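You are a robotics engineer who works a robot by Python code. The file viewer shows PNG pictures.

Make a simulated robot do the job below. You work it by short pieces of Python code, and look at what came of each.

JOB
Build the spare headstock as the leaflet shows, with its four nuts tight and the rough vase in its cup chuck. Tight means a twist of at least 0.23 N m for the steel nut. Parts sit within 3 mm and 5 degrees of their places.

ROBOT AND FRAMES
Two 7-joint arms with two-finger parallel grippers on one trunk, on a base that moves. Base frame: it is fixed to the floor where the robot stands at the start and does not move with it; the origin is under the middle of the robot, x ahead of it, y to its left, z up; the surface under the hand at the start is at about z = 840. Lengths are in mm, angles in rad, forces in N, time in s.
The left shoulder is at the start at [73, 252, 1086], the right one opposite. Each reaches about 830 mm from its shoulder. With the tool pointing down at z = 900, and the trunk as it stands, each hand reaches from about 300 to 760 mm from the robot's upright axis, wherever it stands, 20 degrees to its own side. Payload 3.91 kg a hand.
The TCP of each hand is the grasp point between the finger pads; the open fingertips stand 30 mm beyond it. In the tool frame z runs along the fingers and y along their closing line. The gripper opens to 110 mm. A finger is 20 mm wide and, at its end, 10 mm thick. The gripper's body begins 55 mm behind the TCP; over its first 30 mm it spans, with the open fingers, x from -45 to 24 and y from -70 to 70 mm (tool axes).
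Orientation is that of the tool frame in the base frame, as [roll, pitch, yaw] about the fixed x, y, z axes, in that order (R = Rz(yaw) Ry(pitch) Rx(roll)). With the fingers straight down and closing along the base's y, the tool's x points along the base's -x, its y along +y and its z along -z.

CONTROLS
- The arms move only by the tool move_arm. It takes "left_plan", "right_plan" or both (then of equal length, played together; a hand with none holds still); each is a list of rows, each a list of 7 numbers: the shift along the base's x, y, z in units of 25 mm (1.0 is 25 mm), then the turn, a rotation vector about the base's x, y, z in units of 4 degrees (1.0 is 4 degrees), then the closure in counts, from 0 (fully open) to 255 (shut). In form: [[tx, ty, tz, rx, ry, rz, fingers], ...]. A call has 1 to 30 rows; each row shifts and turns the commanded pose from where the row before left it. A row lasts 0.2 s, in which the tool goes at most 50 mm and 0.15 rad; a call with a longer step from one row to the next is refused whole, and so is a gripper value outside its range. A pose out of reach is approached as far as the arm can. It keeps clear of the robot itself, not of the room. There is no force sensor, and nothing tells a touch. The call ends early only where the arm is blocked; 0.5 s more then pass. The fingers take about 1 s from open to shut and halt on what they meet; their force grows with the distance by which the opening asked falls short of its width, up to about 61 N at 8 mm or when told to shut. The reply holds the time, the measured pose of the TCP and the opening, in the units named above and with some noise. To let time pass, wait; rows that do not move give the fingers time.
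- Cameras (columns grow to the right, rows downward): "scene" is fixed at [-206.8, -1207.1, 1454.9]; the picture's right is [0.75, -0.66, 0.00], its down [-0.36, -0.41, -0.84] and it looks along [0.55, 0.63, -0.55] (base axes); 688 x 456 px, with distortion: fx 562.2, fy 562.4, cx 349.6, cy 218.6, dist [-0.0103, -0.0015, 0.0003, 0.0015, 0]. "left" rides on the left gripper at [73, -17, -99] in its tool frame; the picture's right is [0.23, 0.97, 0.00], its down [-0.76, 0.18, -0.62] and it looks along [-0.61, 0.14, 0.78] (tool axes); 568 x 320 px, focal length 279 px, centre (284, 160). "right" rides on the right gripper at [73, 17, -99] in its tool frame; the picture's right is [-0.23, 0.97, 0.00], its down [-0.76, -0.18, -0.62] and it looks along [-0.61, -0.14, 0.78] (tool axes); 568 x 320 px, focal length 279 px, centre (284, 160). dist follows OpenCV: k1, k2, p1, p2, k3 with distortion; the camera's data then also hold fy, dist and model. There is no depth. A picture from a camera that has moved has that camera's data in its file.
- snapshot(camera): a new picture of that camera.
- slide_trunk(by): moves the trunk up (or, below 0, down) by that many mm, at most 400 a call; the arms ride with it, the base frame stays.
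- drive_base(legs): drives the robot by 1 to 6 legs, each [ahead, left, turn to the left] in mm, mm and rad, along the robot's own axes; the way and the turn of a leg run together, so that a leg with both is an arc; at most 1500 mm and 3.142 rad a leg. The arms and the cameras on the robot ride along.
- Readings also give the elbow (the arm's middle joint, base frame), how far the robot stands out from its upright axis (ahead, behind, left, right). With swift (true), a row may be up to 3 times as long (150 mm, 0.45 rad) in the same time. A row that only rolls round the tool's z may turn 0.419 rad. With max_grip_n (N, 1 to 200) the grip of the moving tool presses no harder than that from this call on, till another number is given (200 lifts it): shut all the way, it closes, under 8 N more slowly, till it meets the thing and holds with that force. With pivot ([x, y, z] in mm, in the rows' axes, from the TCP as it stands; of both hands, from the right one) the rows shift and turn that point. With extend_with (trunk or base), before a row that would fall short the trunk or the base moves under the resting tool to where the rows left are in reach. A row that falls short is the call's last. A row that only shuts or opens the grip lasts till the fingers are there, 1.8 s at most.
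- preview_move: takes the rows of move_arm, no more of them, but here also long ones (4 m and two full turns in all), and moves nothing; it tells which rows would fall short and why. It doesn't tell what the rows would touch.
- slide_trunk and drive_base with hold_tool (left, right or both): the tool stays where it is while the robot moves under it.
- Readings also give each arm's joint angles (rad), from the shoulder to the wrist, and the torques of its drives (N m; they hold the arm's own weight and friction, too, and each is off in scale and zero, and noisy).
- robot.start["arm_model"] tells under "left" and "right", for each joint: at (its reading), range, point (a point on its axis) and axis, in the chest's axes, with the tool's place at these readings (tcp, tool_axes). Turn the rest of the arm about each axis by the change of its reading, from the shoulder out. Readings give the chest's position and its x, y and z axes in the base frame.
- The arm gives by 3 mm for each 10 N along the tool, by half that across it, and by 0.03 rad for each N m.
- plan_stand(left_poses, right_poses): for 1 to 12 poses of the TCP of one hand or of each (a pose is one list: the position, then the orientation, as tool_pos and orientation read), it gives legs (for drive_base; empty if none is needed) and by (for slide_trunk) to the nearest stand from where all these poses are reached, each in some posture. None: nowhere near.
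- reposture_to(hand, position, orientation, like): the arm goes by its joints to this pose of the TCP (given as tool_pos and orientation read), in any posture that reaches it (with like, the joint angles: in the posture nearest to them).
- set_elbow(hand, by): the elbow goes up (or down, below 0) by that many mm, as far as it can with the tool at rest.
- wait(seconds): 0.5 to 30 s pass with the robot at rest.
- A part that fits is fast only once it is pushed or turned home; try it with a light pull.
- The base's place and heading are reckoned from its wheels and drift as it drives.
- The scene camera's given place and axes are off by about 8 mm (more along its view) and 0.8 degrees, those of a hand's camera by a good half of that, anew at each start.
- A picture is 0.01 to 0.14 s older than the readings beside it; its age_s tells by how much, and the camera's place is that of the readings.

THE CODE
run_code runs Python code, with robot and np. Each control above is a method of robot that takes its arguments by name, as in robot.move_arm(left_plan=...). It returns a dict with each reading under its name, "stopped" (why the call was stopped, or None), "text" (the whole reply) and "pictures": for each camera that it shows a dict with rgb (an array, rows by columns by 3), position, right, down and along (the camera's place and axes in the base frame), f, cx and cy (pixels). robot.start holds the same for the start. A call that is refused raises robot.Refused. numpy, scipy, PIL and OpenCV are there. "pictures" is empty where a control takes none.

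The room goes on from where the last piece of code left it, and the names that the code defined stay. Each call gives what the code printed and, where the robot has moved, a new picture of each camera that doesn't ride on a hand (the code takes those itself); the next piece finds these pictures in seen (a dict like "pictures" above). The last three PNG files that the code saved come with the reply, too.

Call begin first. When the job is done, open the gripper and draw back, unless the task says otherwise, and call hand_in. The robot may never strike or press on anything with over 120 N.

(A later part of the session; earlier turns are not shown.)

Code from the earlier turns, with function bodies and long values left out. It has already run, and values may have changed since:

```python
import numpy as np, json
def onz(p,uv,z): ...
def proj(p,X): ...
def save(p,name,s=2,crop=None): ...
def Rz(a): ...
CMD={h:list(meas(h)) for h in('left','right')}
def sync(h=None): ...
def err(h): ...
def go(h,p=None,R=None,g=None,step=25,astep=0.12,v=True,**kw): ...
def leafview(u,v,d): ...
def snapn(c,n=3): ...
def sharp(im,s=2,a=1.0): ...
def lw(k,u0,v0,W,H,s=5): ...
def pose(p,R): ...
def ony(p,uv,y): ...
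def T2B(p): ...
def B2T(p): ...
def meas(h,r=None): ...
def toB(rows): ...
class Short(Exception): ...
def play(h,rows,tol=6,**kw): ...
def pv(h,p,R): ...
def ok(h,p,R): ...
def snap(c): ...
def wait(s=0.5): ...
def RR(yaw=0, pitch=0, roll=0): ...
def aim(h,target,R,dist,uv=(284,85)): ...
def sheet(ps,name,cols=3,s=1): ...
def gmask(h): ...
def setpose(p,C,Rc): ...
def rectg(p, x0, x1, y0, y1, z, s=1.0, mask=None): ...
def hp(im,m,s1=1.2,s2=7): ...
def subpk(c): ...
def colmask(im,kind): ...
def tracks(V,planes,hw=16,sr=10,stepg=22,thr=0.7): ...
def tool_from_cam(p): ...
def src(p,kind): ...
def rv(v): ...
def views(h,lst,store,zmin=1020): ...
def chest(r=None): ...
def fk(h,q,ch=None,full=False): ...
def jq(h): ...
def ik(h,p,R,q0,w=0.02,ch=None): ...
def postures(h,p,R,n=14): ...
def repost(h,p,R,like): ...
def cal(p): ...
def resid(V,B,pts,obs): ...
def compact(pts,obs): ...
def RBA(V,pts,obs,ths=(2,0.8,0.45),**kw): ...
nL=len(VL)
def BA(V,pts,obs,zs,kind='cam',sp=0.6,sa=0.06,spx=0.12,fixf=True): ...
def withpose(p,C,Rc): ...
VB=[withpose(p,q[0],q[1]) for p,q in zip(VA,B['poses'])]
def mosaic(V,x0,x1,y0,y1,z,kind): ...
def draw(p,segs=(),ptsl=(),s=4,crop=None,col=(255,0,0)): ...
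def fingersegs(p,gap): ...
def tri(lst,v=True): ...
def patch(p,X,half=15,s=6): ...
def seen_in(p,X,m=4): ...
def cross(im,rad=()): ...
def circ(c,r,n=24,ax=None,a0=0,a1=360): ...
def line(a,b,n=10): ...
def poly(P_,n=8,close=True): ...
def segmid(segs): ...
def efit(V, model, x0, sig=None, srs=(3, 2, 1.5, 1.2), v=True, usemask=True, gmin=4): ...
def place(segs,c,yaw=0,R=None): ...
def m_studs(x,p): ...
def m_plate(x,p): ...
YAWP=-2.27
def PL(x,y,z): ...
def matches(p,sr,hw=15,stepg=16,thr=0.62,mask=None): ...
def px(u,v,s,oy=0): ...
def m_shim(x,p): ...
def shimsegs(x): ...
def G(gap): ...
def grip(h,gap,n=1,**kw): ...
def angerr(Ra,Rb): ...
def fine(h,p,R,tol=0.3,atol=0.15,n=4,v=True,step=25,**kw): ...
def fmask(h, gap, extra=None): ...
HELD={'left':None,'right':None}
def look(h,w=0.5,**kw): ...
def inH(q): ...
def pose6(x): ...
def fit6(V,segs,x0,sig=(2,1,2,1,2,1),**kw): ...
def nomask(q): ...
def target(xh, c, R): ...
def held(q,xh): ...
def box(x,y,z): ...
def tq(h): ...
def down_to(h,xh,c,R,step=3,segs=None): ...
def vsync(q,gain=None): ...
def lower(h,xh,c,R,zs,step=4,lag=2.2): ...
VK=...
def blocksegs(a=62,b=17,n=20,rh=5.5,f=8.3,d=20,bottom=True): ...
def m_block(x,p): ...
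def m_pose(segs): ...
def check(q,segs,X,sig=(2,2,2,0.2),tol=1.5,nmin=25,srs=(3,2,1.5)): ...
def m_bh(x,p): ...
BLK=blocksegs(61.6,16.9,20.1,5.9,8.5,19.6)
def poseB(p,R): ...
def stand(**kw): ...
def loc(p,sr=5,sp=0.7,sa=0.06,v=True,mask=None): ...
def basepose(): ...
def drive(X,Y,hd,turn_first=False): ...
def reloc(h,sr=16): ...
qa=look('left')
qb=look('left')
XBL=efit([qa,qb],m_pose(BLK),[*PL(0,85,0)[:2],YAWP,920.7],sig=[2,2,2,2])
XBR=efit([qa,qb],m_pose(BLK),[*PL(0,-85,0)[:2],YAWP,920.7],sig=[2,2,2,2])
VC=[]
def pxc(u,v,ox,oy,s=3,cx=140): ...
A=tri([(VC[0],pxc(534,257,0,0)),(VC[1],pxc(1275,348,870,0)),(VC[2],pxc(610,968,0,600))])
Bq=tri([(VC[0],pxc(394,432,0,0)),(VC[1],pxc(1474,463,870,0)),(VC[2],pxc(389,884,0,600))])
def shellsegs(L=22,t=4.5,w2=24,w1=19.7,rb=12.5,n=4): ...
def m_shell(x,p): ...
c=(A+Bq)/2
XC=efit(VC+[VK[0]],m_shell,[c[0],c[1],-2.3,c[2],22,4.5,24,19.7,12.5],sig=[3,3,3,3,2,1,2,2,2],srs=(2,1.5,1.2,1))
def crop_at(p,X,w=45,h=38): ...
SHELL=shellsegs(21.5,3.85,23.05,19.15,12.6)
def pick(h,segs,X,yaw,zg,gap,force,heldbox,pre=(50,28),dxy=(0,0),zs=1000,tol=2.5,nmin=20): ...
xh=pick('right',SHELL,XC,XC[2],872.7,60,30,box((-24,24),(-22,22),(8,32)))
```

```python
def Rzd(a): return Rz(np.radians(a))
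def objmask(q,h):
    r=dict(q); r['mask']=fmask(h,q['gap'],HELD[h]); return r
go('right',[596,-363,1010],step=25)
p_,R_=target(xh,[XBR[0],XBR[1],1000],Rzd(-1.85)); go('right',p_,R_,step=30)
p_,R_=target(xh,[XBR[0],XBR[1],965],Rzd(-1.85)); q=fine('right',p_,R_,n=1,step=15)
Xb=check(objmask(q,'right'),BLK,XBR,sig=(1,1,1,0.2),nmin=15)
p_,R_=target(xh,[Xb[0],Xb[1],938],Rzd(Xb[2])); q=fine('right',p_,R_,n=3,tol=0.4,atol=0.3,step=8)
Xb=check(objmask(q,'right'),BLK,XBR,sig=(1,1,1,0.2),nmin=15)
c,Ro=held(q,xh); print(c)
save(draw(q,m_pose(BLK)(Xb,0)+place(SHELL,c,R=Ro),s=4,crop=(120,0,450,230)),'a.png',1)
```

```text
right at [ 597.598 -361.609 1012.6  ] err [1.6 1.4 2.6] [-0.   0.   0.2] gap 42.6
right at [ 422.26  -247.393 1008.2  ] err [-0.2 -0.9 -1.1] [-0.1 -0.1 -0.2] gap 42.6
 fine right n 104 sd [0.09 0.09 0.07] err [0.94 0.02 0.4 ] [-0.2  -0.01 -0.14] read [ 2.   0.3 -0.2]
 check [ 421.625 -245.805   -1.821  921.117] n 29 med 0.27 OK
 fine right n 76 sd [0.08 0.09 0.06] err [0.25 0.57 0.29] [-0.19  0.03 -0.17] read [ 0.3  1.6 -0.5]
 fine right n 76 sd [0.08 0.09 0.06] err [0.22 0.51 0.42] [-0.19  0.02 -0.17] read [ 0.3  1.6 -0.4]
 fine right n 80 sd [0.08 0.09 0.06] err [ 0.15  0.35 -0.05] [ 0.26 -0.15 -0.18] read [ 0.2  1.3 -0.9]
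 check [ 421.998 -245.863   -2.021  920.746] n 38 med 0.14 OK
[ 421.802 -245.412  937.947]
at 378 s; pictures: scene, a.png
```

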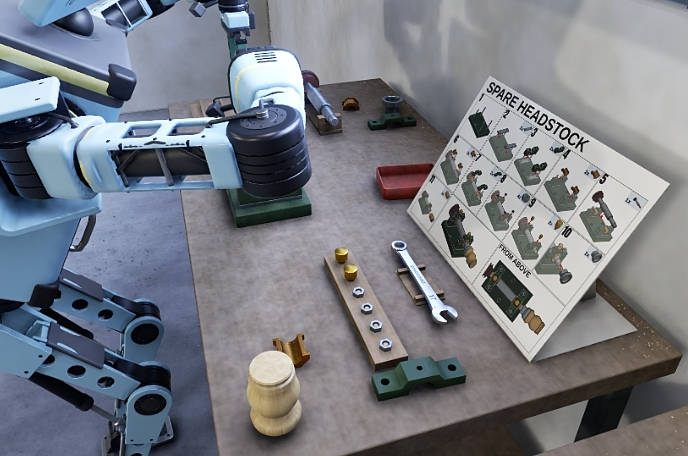

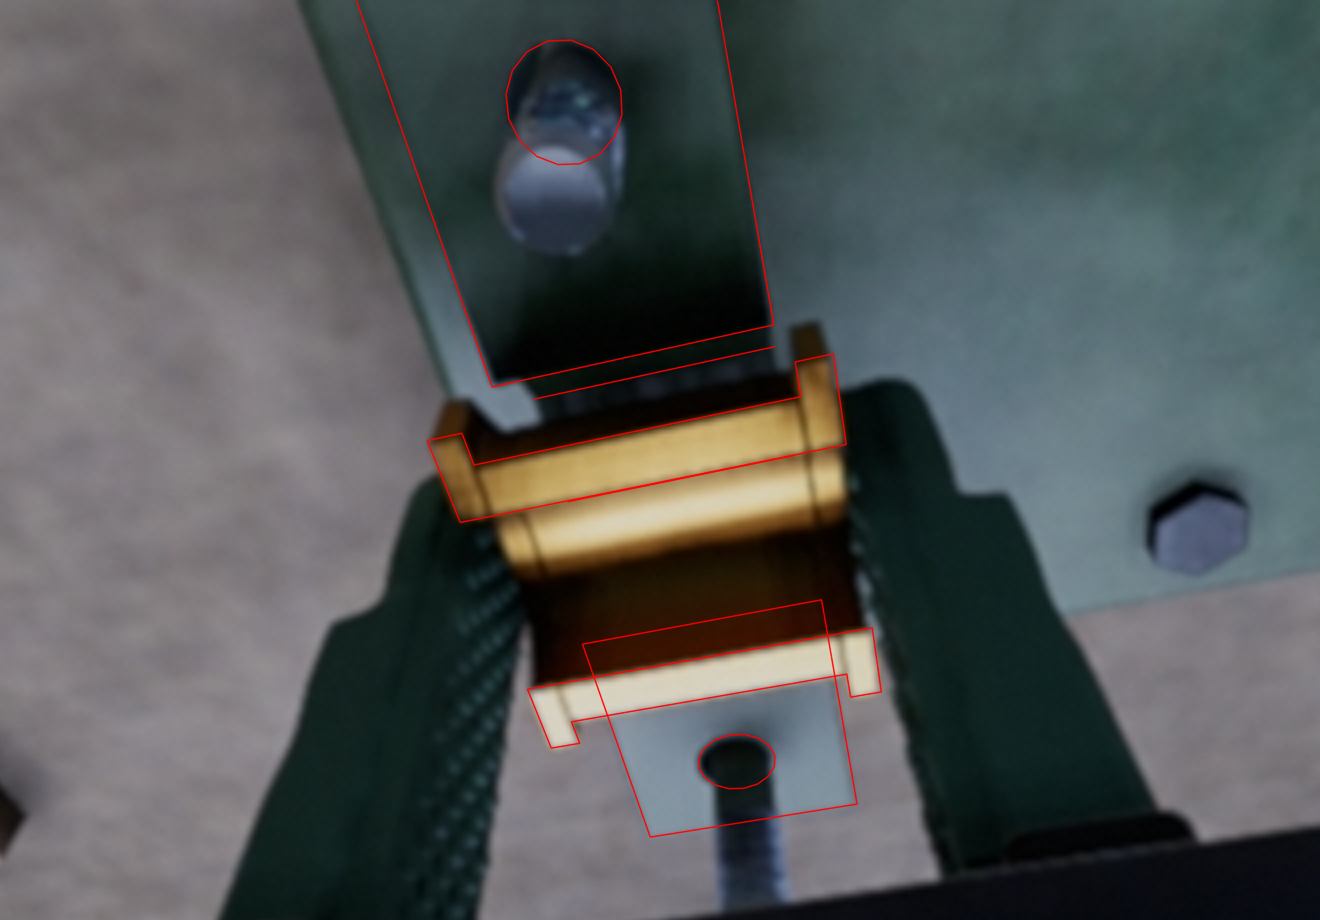

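```python
qs,good=lower('right',xh,[Xb[0],Xb[1]-0.1],Rzd(Xb[2]),[934.5,929,924,920],step=2.5,lag=1.8)
sheet([draw(q,s=3,crop=(160,20,400,220)) for q in qs[-2:]],'a.png',2)
```

```text
n 73 err [-0.46 -0.55  0.84] [ 0.29 -0.15  0.03] read [ 0.1 -1.   0. ] tq [15.72 -0.4   8.48 -0.56  0.06  0.08 -0.03] gap 42.6
n 70 err [ 0.12 -0.47  0.18] [ 0.3  -0.12  0.02] read [ 0.5  0.4 -0.2] tq [15.9  -0.59  8.62 -0.37  0.11  0.06 -0.01] gap 42.6
n 61 err [-0.01 -0.48  0.14] [ 0.29 -0.18  0.06] read [ 0.5 -0.2 -1.1] tq [16.12 -0.23  8.5  -0.41  0.06  0.06 -0.01] gap 42.6
n 54 err [ 0.32 -0.45  0.49] [ 0.24 -0.07  0.02] read [ 1.2 -0.9 -0.7] tq [15.39 -0.62  8.36 -0.17  0.07  0.13 -0.02] gap 42.6
at 383 s; pictures: scene, a.png
```

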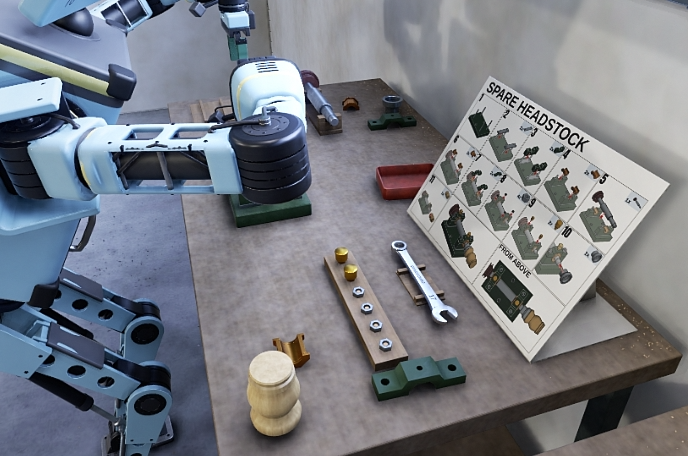

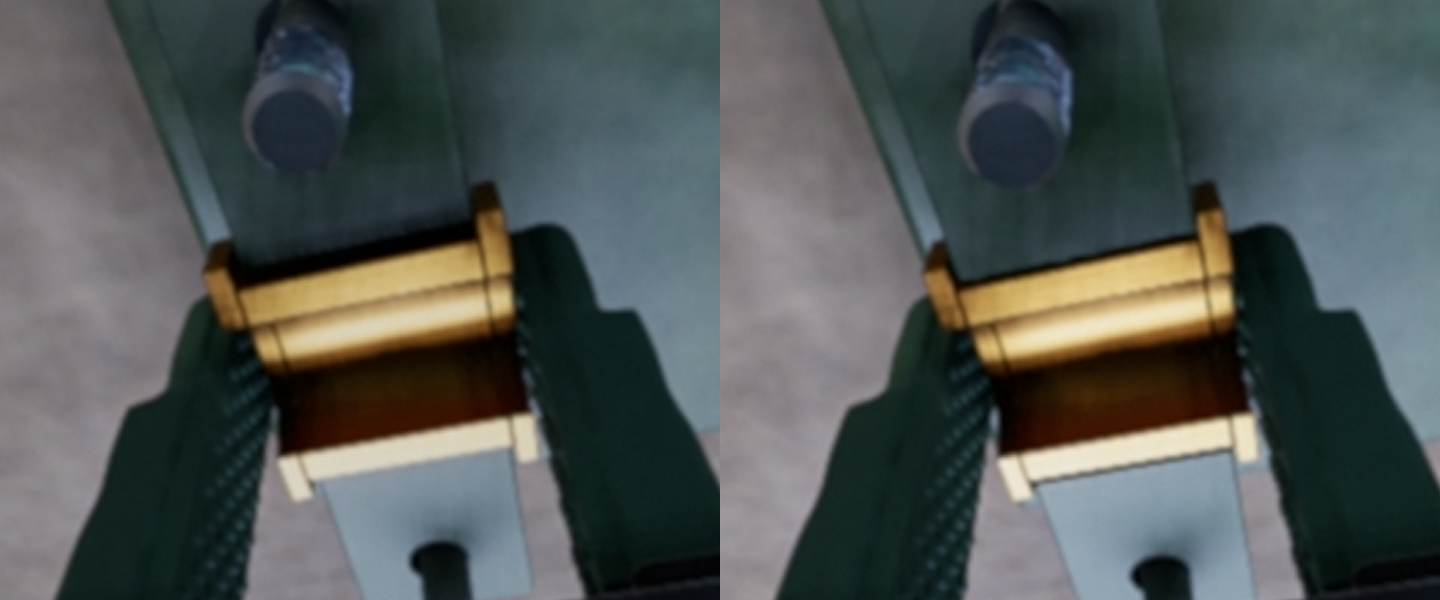

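```python
qs,good=lower('right',xh,[Xb[0],Xb[1]+0.1],Rzd(Xb[2]),[918.3],step=2,lag=5)
go('right',CMD['right'][0]+[0,0,1],v=False)
grip('right',58); HELD['right']=None
go('right',CMD['right'][0]+[0,0,80],step=15)
q=look('right'); vsync(q)
XSR=efit([q],m_pose(SHELL),[XBR[0],XBR[1],-1.9,920.2],sig=[1,1,1,1])
VD=[]
for p_,R_ in [([400,-560,1000],RR(-90,0)),([420,-620,1010],RR(-100,10)),([380,-600,1030],RR(-60,0))]:
    o=pv('right',p_,R_); print(o[:140])
    if o.startswith('every'): 
        go('right',p_,R_,g=0,step=30,astep=0.14); VD.append(look('right'))
sheet([p['rgb'][:230] for p in VD],'b.png',1,2.2)
```

```text
n 56 err [ 0.33 -0.61  2.11] [ 0.11 -0.08  0.03] read [ 1.2 -1.   0.9] tq [13.81 -0.76  6.93 -0.04  0.03  0.27 -0.04] gap 42.6
right gap 57.6
right at [ 423.871 -245.473 1007.8  ] err [ 1.2  0.9 -0.8] [ 0.3 -0.2  0.1] gap 57.6
loc right n 135 med 0.17 d [-0.09 -1.39 -0.12 -0.01 -0.02  0.02] sd [0.09 0.08 0.07] tcp [ 423.68 -246.39 1008.75] vs cmd [ 1.   -0.02  0.19] [ 0.13 -0.18  0.04]
fit [ 422.642 -246.491   -1.896  919.136] 
  sd [0.167 0.067 0.144 0.384] n 76 med px 0.18
every row is in reach
right at [ 399.161 -561.023 1000.   ] err [-0.8 -1.   0. ] [-0.1 -0.   0.1] gap 109.9
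loc right n 103 med 0.17 d [-2.25 -0.67  0.61 -0.05 -0.01 -0.04] sd [0.14 0.1  0.11] tcp [ 397.85 -560.9  1000.37] vs cmd [-2.15 -0.9   0.37] [0.07 0.07 0.16]
every row is in reach
right at [ 418.31  -620.324 1009.2  ] err [-1.7 -0.3 -0.8] [ 0.3  0.  -0.1] gap 109.9
loc right n 76 med 0.16 d [-0.82 -0.49  0.35  0.    0.04  0.01] sd [0.14 0.13 0.09] tcp [ 417.59 -620.4  1009.83] vs cmd [-2.41 -0.4  -0.17] [ 0.33  0.07 -0.18]
every row is in reach
right at [ 378.154 -600.613 1030.3  ] err [-1.8 -0.6  0.3] [ 0.1 -0.3  0.1] gap 109.9
loc right n 79 med 0.18 d [-0.44 -1.6   0.46 -0.05  0.    0.01] sd [0.16 0.15 0.14] tcp [ 378.26 -600.33 1029.9 ] vs cmd [-1.74 -0.33 -0.1 ] [ 0.04 -0.12 -0.17]
at 394 s; pictures: scene, b.png
```

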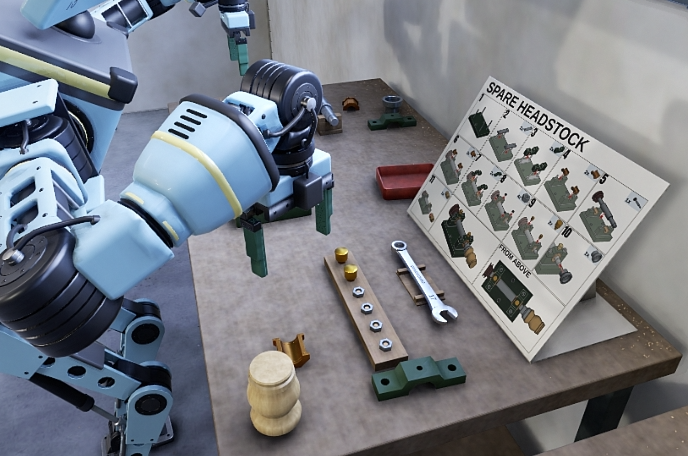

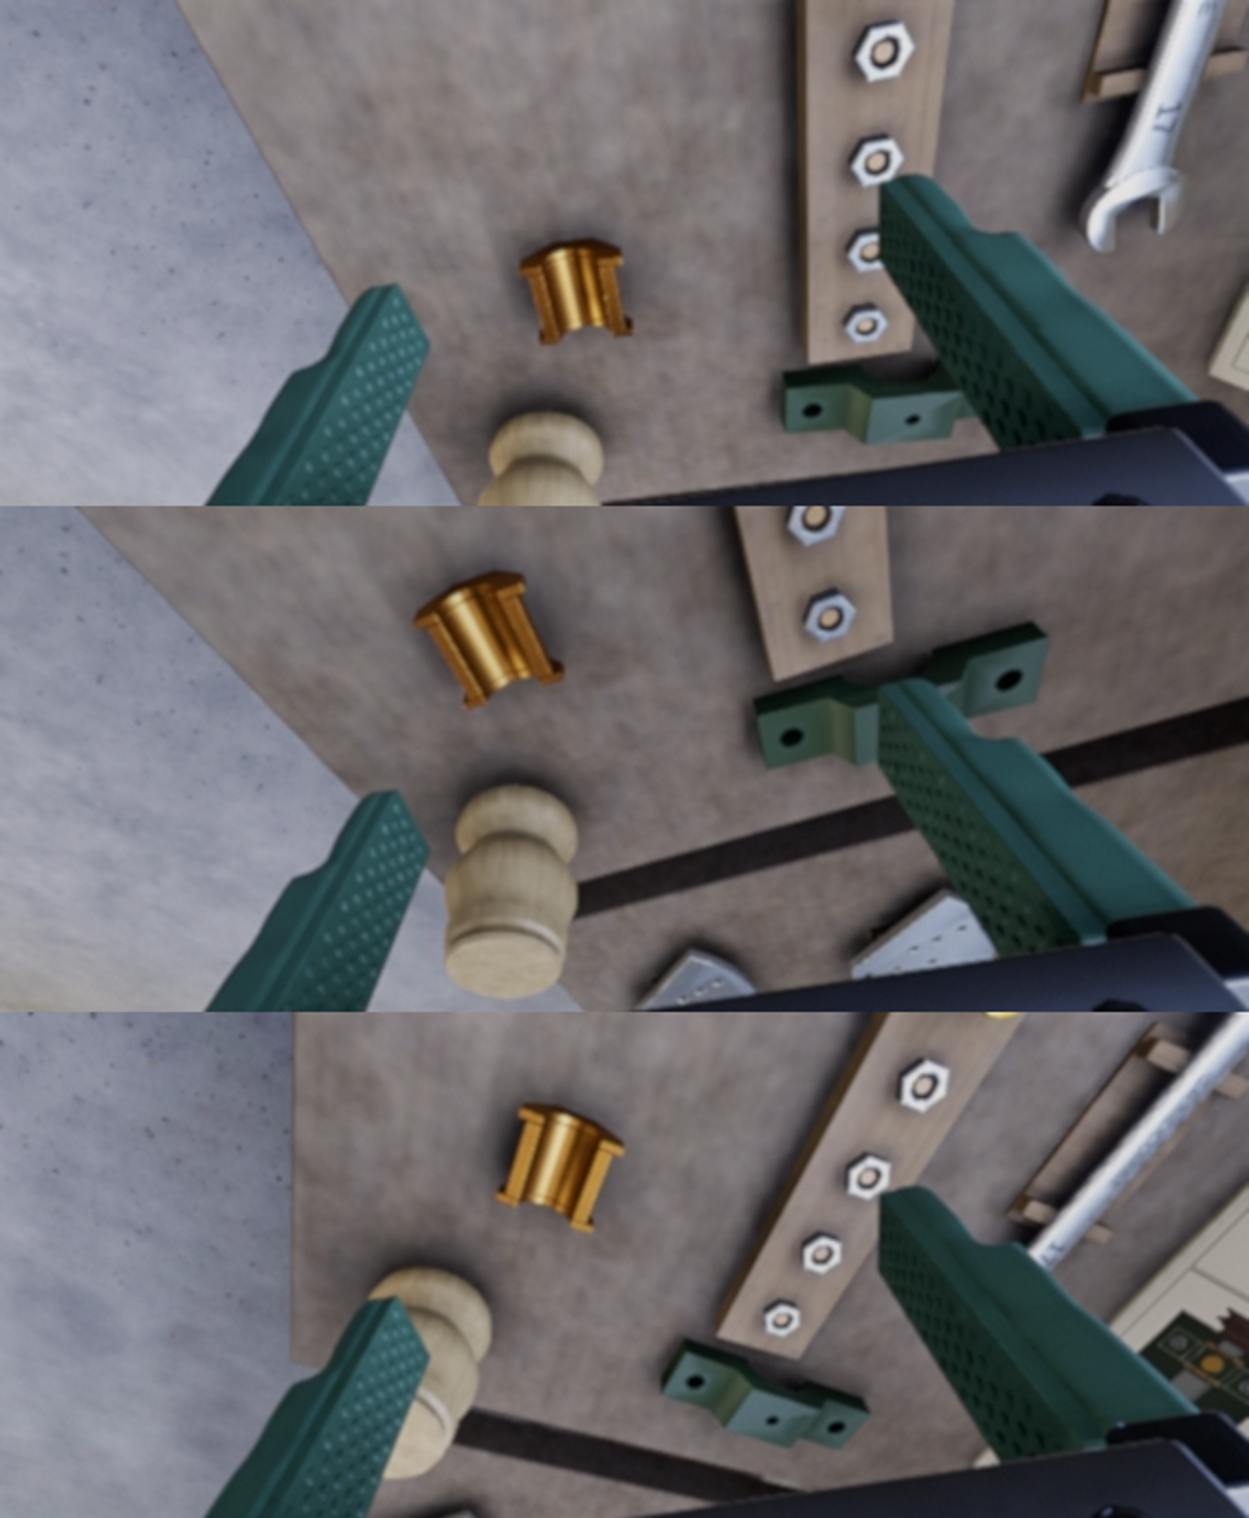

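```python
s=2.2
c=onz(VD[0],px(579,297,s),863.3); print(c)
XD=efit(VD,m_pose(SHELL),[c[0],c[1],-5,863.3],sig=[3,3,6,0.5],srs=(3,2,1.5,1.2))
print([ (i,proj(VB[i],[320,-745,950]).round()) for i in range(nL,len(VB)) if seen_in(VB[i],[320,-745,950])])
sc=snap('scene')
vt=tri([(VD[1],px(503,967,s,506)),(sc,(271,367))])
sheet([draw(p,m_pose(SHELL)(XD,0),s=6,crop=crop_at(p,[XD[0],XD[1],XD[3]])) for p in VD],'a.png',3)
sheet([VB[i]['rgb'] for i in range(nL+15,nL+18)],'b.png',1,2)
```

```text
[ 358.216 -632.166  863.3  ]
fit [ 357.164 -631.996   -4.996  862.523] 
  sd [0.054 0.132 0.175 0.206] n 165 med px 0.18
[(37, array([227., 179.]))]
tri [ 312.95  -734.08   942.681] [[2.2, -0.5], [-1.8, -0.5]]
at 394 s; pictures: a.png, b.png
```

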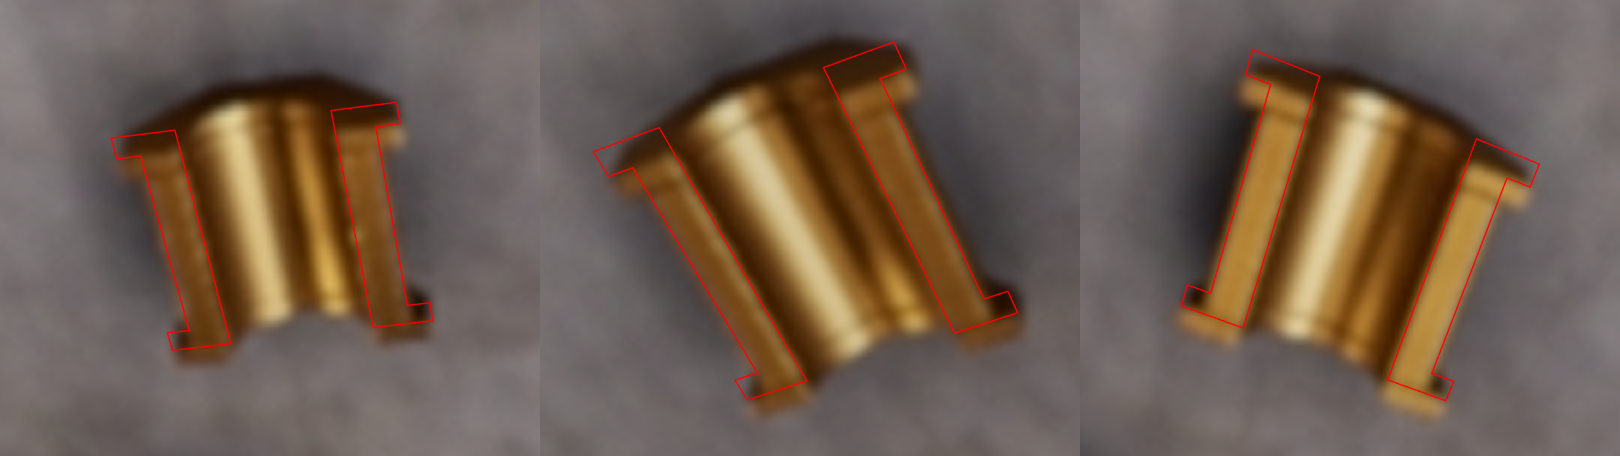

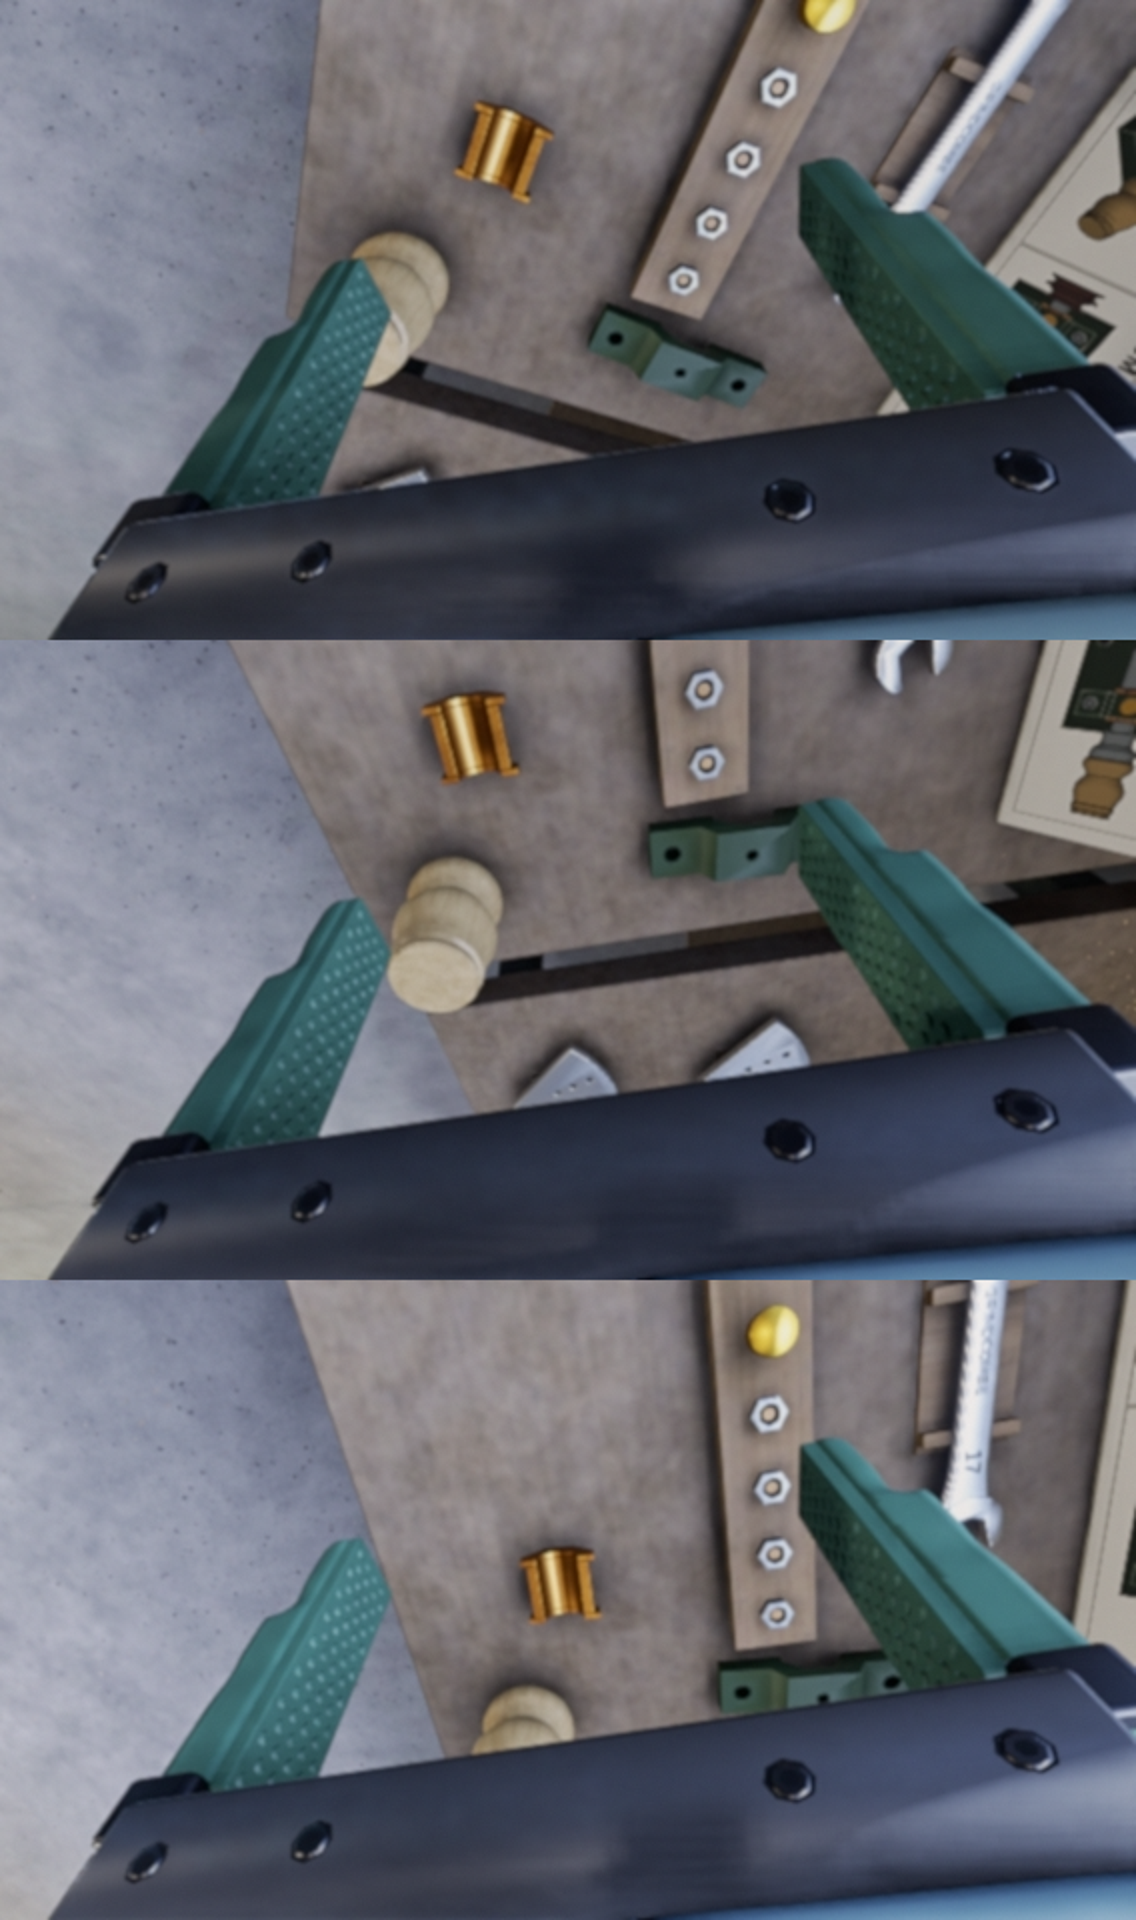

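```python
XD=efit(VD,m_pose(SHELL),[357,-636,-5,863.3],sig=[3,3,6,0.3],srs=(1.5,1.2,1))
sheet([draw(p,m_pose(SHELL)(XD,0),s=6,crop=crop_at(p,[XD[0],XD[1],XD[3]])) for p in VD],'a.png',3)
print(pv('right',[XD[0],XD[1],1010],RR(XD[2])), jq('right'))
print(pv('right',[XD[0],XD[1],873],RR(XD[2])))
```

```text
fit [ 356.861 -635.745   -5.073  862.578] 
  sd [0.049 0.096 0.121 0.175] n 222 med px 0.13
every row is in reach [ 2.264  1.557 -1.316  2.035  1.766 -1.936  1.576]
every row is in reach
at 394 s; pictures: scene, a.png
```

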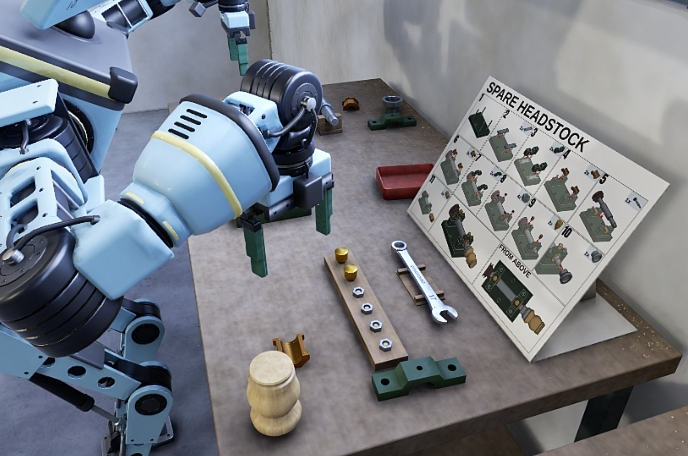

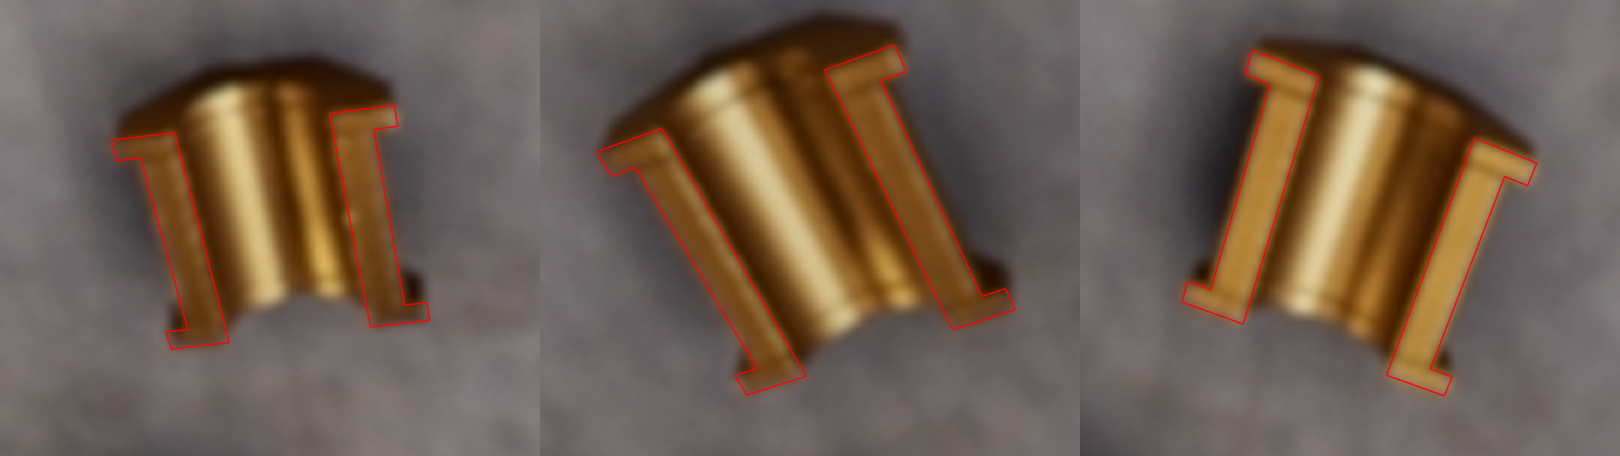

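```python
XD[3]=863.2
xh=pick('right',SHELL,XD,XD[2],872.7,58,30,box((-24,24),(-22,22),(8,32)),zs=1010)
go('right',[XD[0],XD[1],1010],step=20)
p_,R_=target(xh,[XBL[0],XBL[1],1000],Rzd(XBL[2])); print(pv('right',p_,R_))
```

```text
loc right n 18 med 0.50 d [-1.48 -2.16  0.19 -0.03  0.04 -0.02] sd [0.11 0.11 0.12] tcp [ 355.98 -636.11  920.57] vs cmd [-0.88 -0.37 -2.13] [0.31 0.03 0.16]
 check [ 357.379 -635.703   -5.162  862.502] n 76 med 0.14 OK
loc right n 13 med 0.58 d [ 0.72 -0.45  0.91  0.04 -0.01  0.02] sd [0.09 0.09 0.12] tcp [ 356.95 -636.38  901.57] vs cmd [-0.43 -0.67  0.87] [0.31 0.1  0.16]
 check [ 357.519 -635.765   -5.147  862.468] n 76 med 0.13 OK
right at [ 357.562 -636.603  872.2  ] err [ 0.  -0.8 -0.5] [-0.1  0.1  0.2] gap 58.0
right gap 42.8
loc right n 7 med 0.88 d [-0.43 -0.7   0.27  0.07 -0.02  0.02] sd [0.09 0.11 0.13] tcp [ 357.78 -634.9   872.03] vs cmd [ 0.27  0.86 -0.67] [-0.29  0.14  0.21]
loc right n 14 med 0.59 d [-1.33 -0.75  0.25  0.07  0.01 -0.03] sd [0.09 0.09 0.11] tcp [ 357.92 -635.71  897.36] vs cmd [ 0.4   0.05 -0.34] [-0.2   0.09  0.18]
fit [ 0.569  0.444  0.095 -9.899] 
  sd [0.09  0.043 0.082 0.121] n 129 med px 0.17
right at [ 355.165 -636.79  1008.7  ] err [-1.7 -1.  -1.3] [-0.2 -0.1  0.2] gap 42.8
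every row is in reach
at 407 s; pictures: scene, pick.png
```

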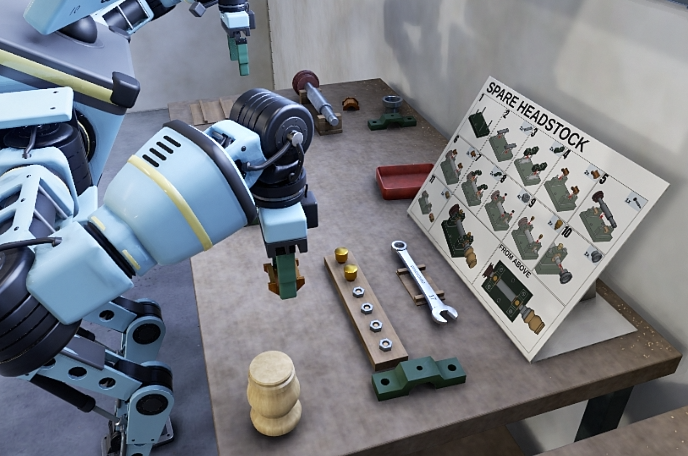

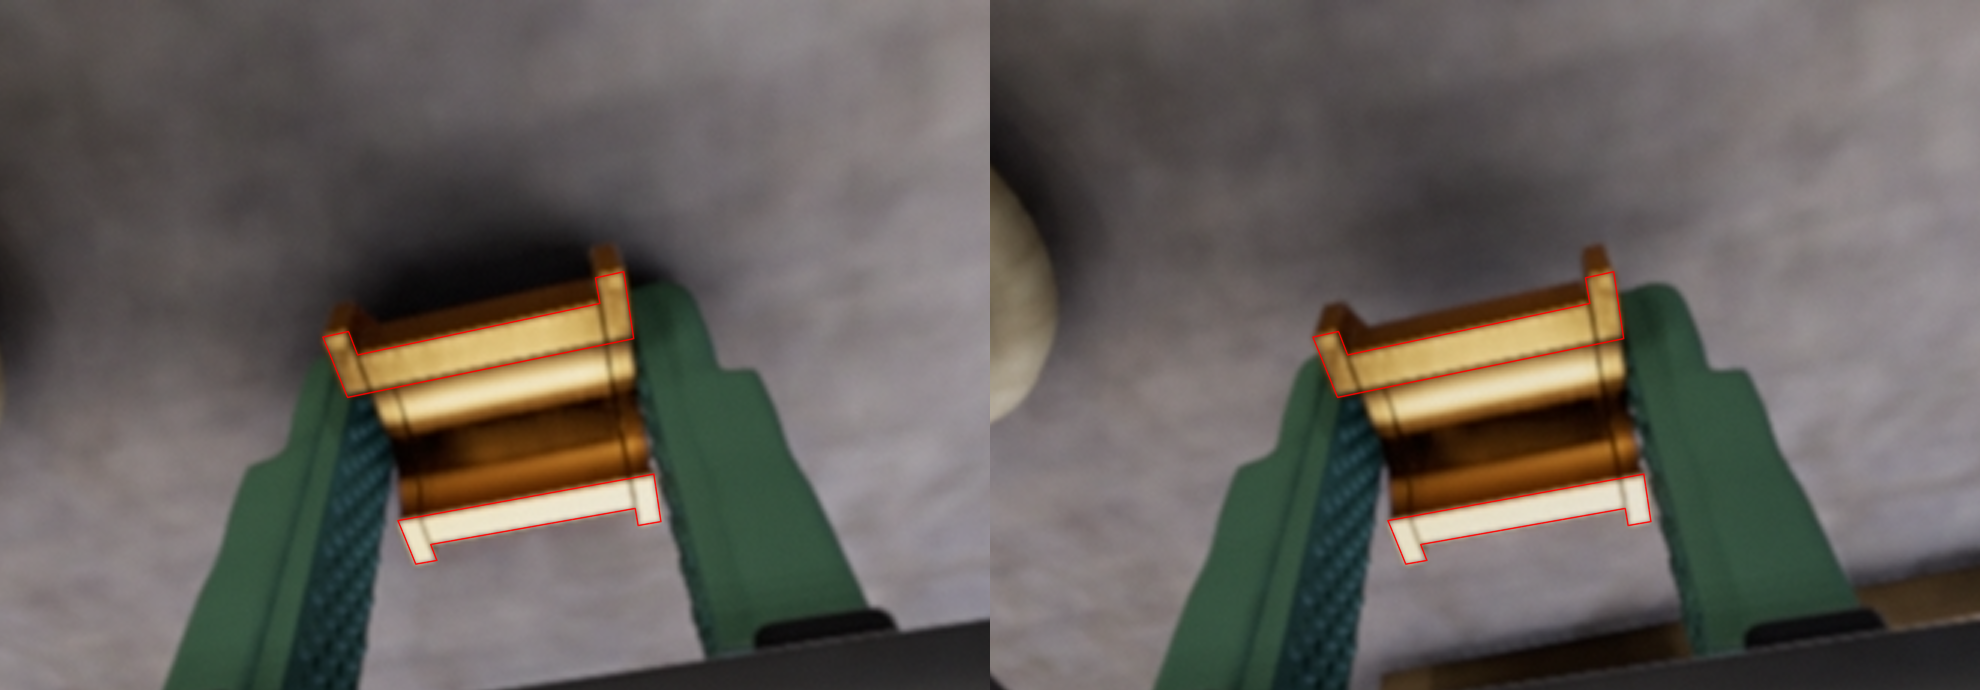

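```python
go('left',[520,220,1050],RR(0),step=35)
go('right',p_+[0,0,5],R_,step=30)
p_,R_=target(xh,[XBL[0],XBL[1],965],Rzd(XBL[2])); q=fine('right',p_,R_,n=1,step=15)
Xb=check(objmask(q,'right'),BLK,XBL,sig=(1,1,1,0.2),nmin=15)
p_,R_=target(xh,[Xb[0],Xb[1],938],Rzd(Xb[2])); q=fine('right',p_,R_,n=3,tol=0.4,atol=0.3,step=8)
Xb=check(objmask(q,'right'),BLK,XBL,sig=(1,1,1,0.2),nmin=15)
qs,good=lower('right',xh,[Xb[0],Xb[1]],Rzd(Xb[2]),[934.5,929,924,920],step=2.5,lag=1.8)
sheet([draw(q,s=3,crop=(160,20,400,220)) for q in qs[-2:]],'a.png',2)
```

```text
left at [ 518.932  219.211 1051.5  ] err [-1.1 -0.8  1.5] [ 0.  -0.2 -0. ] gap 109.7
right at [ 429.87   -76.547 1015.2  ] err [ 1.8 -0.2  0.3] [-0.  -0.2  0.1] gap 42.8
 fine right n 90 sd [0.09 0.08 0.08] err [ 2.03 -2.07  2.16] [-0.12 -0.    0.17] read [ 2.4 -1.3  1.4]
 check [428.693 -75.477  -1.528 921.058] n 27 med 0.26 OK
 fine right n 58 sd [0.08 0.08 0.07] err [-0.58 -0.42  0.02] [-0.18  0.02  0.06] read [ 0.6  0.7 -0.3]
 fine right n 60 sd [0.08 0.08 0.08] err [-0.54 -0.39  0.12] [-0.18  0.02  0.07] read [ 0.6  0.7 -0.2]
 fine right n 60 sd [0.08 0.08 0.07] err [-0.55 -0.43  0.15] [-0.18  0.02  0.06] read [ 0.6  0.6 -0.2]
 check [428.946 -75.758  -1.951 920.982] n 46 med 0.21 OK
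n 54 err [-0.83 -0.07  0.07] [-0.2  -0.02 -0.06] read [-1.   1.3 -0.7] tq [17.06  0.7   9.36 -0.34  0.05  0.06 -0.02] gap 42.8
n 51 err [-0.11  0.19  0.16] [-0.2   0.04 -0.05] read [ 0.4  1.2 -1. ] tq [17.39  0.14  9.33 -0.15  0.09  0.04 -0.03] gap 42.8
n 42 err [0.33 0.07 0.21] [-0.19 -0.03 -0.07] read [ 0.6 -0.4 -1.7] tq [17.3  -0.41  9.39  0.06  0.29  0.16 -0.03] gap 42.8
n 38 err [ 0.31 -0.02 -0.28] [-0.14  0.03 -0.02] read [ 0.  -0.2 -0.8] tq [17.25  0.32  9.18 -0.08  0.1   0.04 -0.04] gap 42.8
at 422 s; pictures: scene, a.png
```

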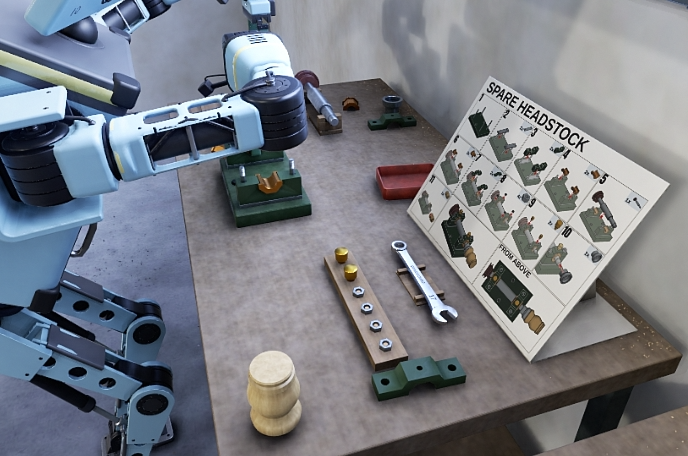

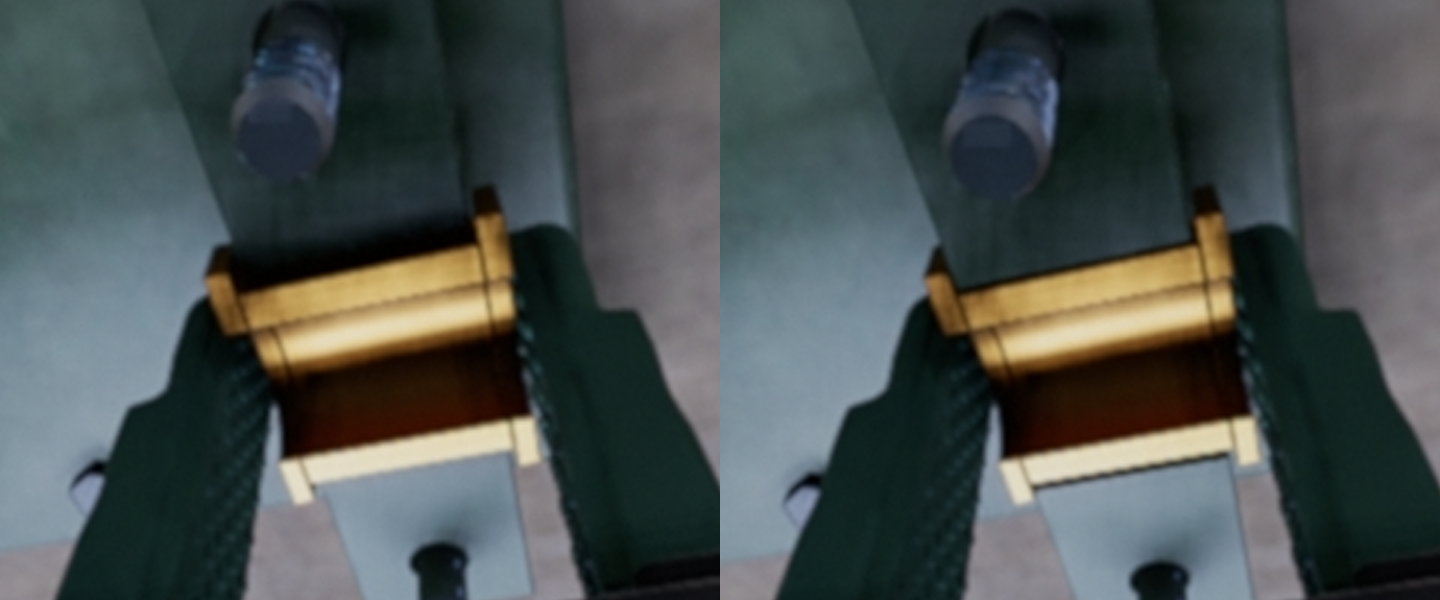

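```python
qs,good=lower('right',xh,[Xb[0],Xb[1]],Rzd(Xb[2]),[918.3],step=2,lag=5)
go('right',CMD['right'][0]+[0,0,1],v=False)
grip('right',58); HELD['right']=None
go('right',CMD['right'][0]+[0,0,85],step=15)
go('right',[390,-160,1020],RR(0),g=0,step=25); qa=look('right')
go('right',[420,-270,1020],RR(70,10),step=25); qb=look('right')
XSR=efit([qa,qb],m_pose(SHELL),[XBR[0],XBR[1],-1.9,920.2],sig=[1,1,1,1],srs=(1.5,1.2,1))
XSL=efit([qa,qb],m_pose(SHELL),[XBL[0],XBL[1],-1.9,920.2],sig=[1,1,1,1],srs=(1.5,1.2,1))
save(draw(qa,m_pose(SHELL)(XSR,0)+m_pose(SHELL)(XSL,0),s=3,crop=(100,0,480,200)),'a.png',1)
go('right',[420,-420,1060],RR(0),step=35)
VP=[]
for p_,R_ in [([600,200,1040],RR(0,0)),([640,120,1020],RR(70,5)),([600,120,1010],RR(0,0)),([600,290,1010],RR(0,0))]:
    o=pv('left',p_,R_); print(o[:140])
    if o.startswith('every'): 
        go('left',p_,R_,g=0,step=30,astep=0.14); VP.append(look('left'))
sheet([p['rgb'][:220] for p in VP],'b.png',1,2.2)
```

```text
n 43 err [0.29 0.08 1.5 ] [-0.09  0.02 -0.04] read [ 0.1 -0.1  0.8] tq [15.64  0.51  7.78  0.09  0.13  0.07 -0.01] gap 42.8
right gap 57.9
right at [ 429.307  -74.835 1013.6  ] err [ 0.9  1.3 -0.6] [-0.1 -0.1  0. ] gap 57.9
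right at [ 390.185 -159.754 1018.8  ] err [ 0.2  0.2 -1.2] [ 0.  -0.1 -0.1] gap 109.9
loc right n 128 med 0.15 d [ 0.39 -1.54  0.62  0.01 -0.08 -0.02] sd [0.1  0.11 0.05] tcp [ 390.68 -160.02 1019.66] vs cmd [ 0.68 -0.02 -0.34] [-0.02  0.04 -0.19]
right at [ 420.373 -269.719 1020.1  ] err [0.4 0.3 0.1] [0.4 0.2 0.1] gap 109.9
loc right n 172 med 0.14 d [-0.63 -1.61  0.87  0.03 -0.05  0.06] sd [0.11 0.11 0.11] tcp [ 420.54 -269.9  1020.13] vs cmd [0.54 0.1  0.13] [ 0.3   0.13 -0.17]
fit [ 422.171 -246.426   -1.741  920.153] 
  sd [0.058 0.068 0.128 0.119] n 135 med px 0.15
fit [429.07  -75.459  -2.509 920.042] 
  sd [0.113 0.104 0.181 0.175] n 96 med px 0.23
right at [ 419.419 -418.625 1060.   ] err [-0.6  1.4 -0. ] [ 0.3 -0.1  0.2] gap 109.9
every row is in reach
left at [ 598.859  201.332 1040.9  ] err [-1.1  1.3  0.9] [-0.1 -0.1 -0. ] gap 109.7
loc left n 64 med 0.12 d [-0.29 -1.77  0.37 -0.04  0.02 -0.1 ] sd [0.15 0.17 0.1 ] tcp [ 598.35  199.56 1041.41] vs cmd [-1.65 -0.44  1.41] [ 0.05 -0.06  0.  ]
every row is in reach
left at [ 639.698  118.738 1019.2  ] err [-0.3 -1.3 -0.8] [ 0.2 -0.2  0.2] gap 109.7
loc left n 125 med 0.14 d [ 0.12 -0.93  0.58  0.03  0.04 -0.04] sd [0.11 0.1  0.1 ] tcp [ 640.33  119.23 1018.85] vs cmd [ 0.33 -0.77 -1.15] [ 0.08 -0.08 -0.02]
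every row is in reach
left at [ 600.731  120.335 1011.   ] err [0.7 0.3 1. ] [ 0.1 -0.1  0. ] gap 109.7
loc left n 81 med 0.16 d [ 0.12 -1.58  0.15  0.02  0.04  0.01] sd [0.14 0.1  0.06] tcp [ 600.1   118.75 1010.17] vs cmd [ 0.1  -1.25  0.17] [ 0.2  -0.08  0.01]
every row is in reach
left at [ 598.115  289.322 1010.   ] err [-1.9 -0.7  0. ] [-0.3 -0.   0. ] gap 109.7
loc left n 31 med 0.16 d [ 0.58 -0.31  0.28  0.01 -0.   -0.01] sd [0.15 0.16 0.18] tcp [ 599.59  287.26 1010.64] vs cmd [-0.41 -2.74  0.64] [ 0.1  -0.03  0.05]
at 444 s; pictures: scene, a.png, b.png
```

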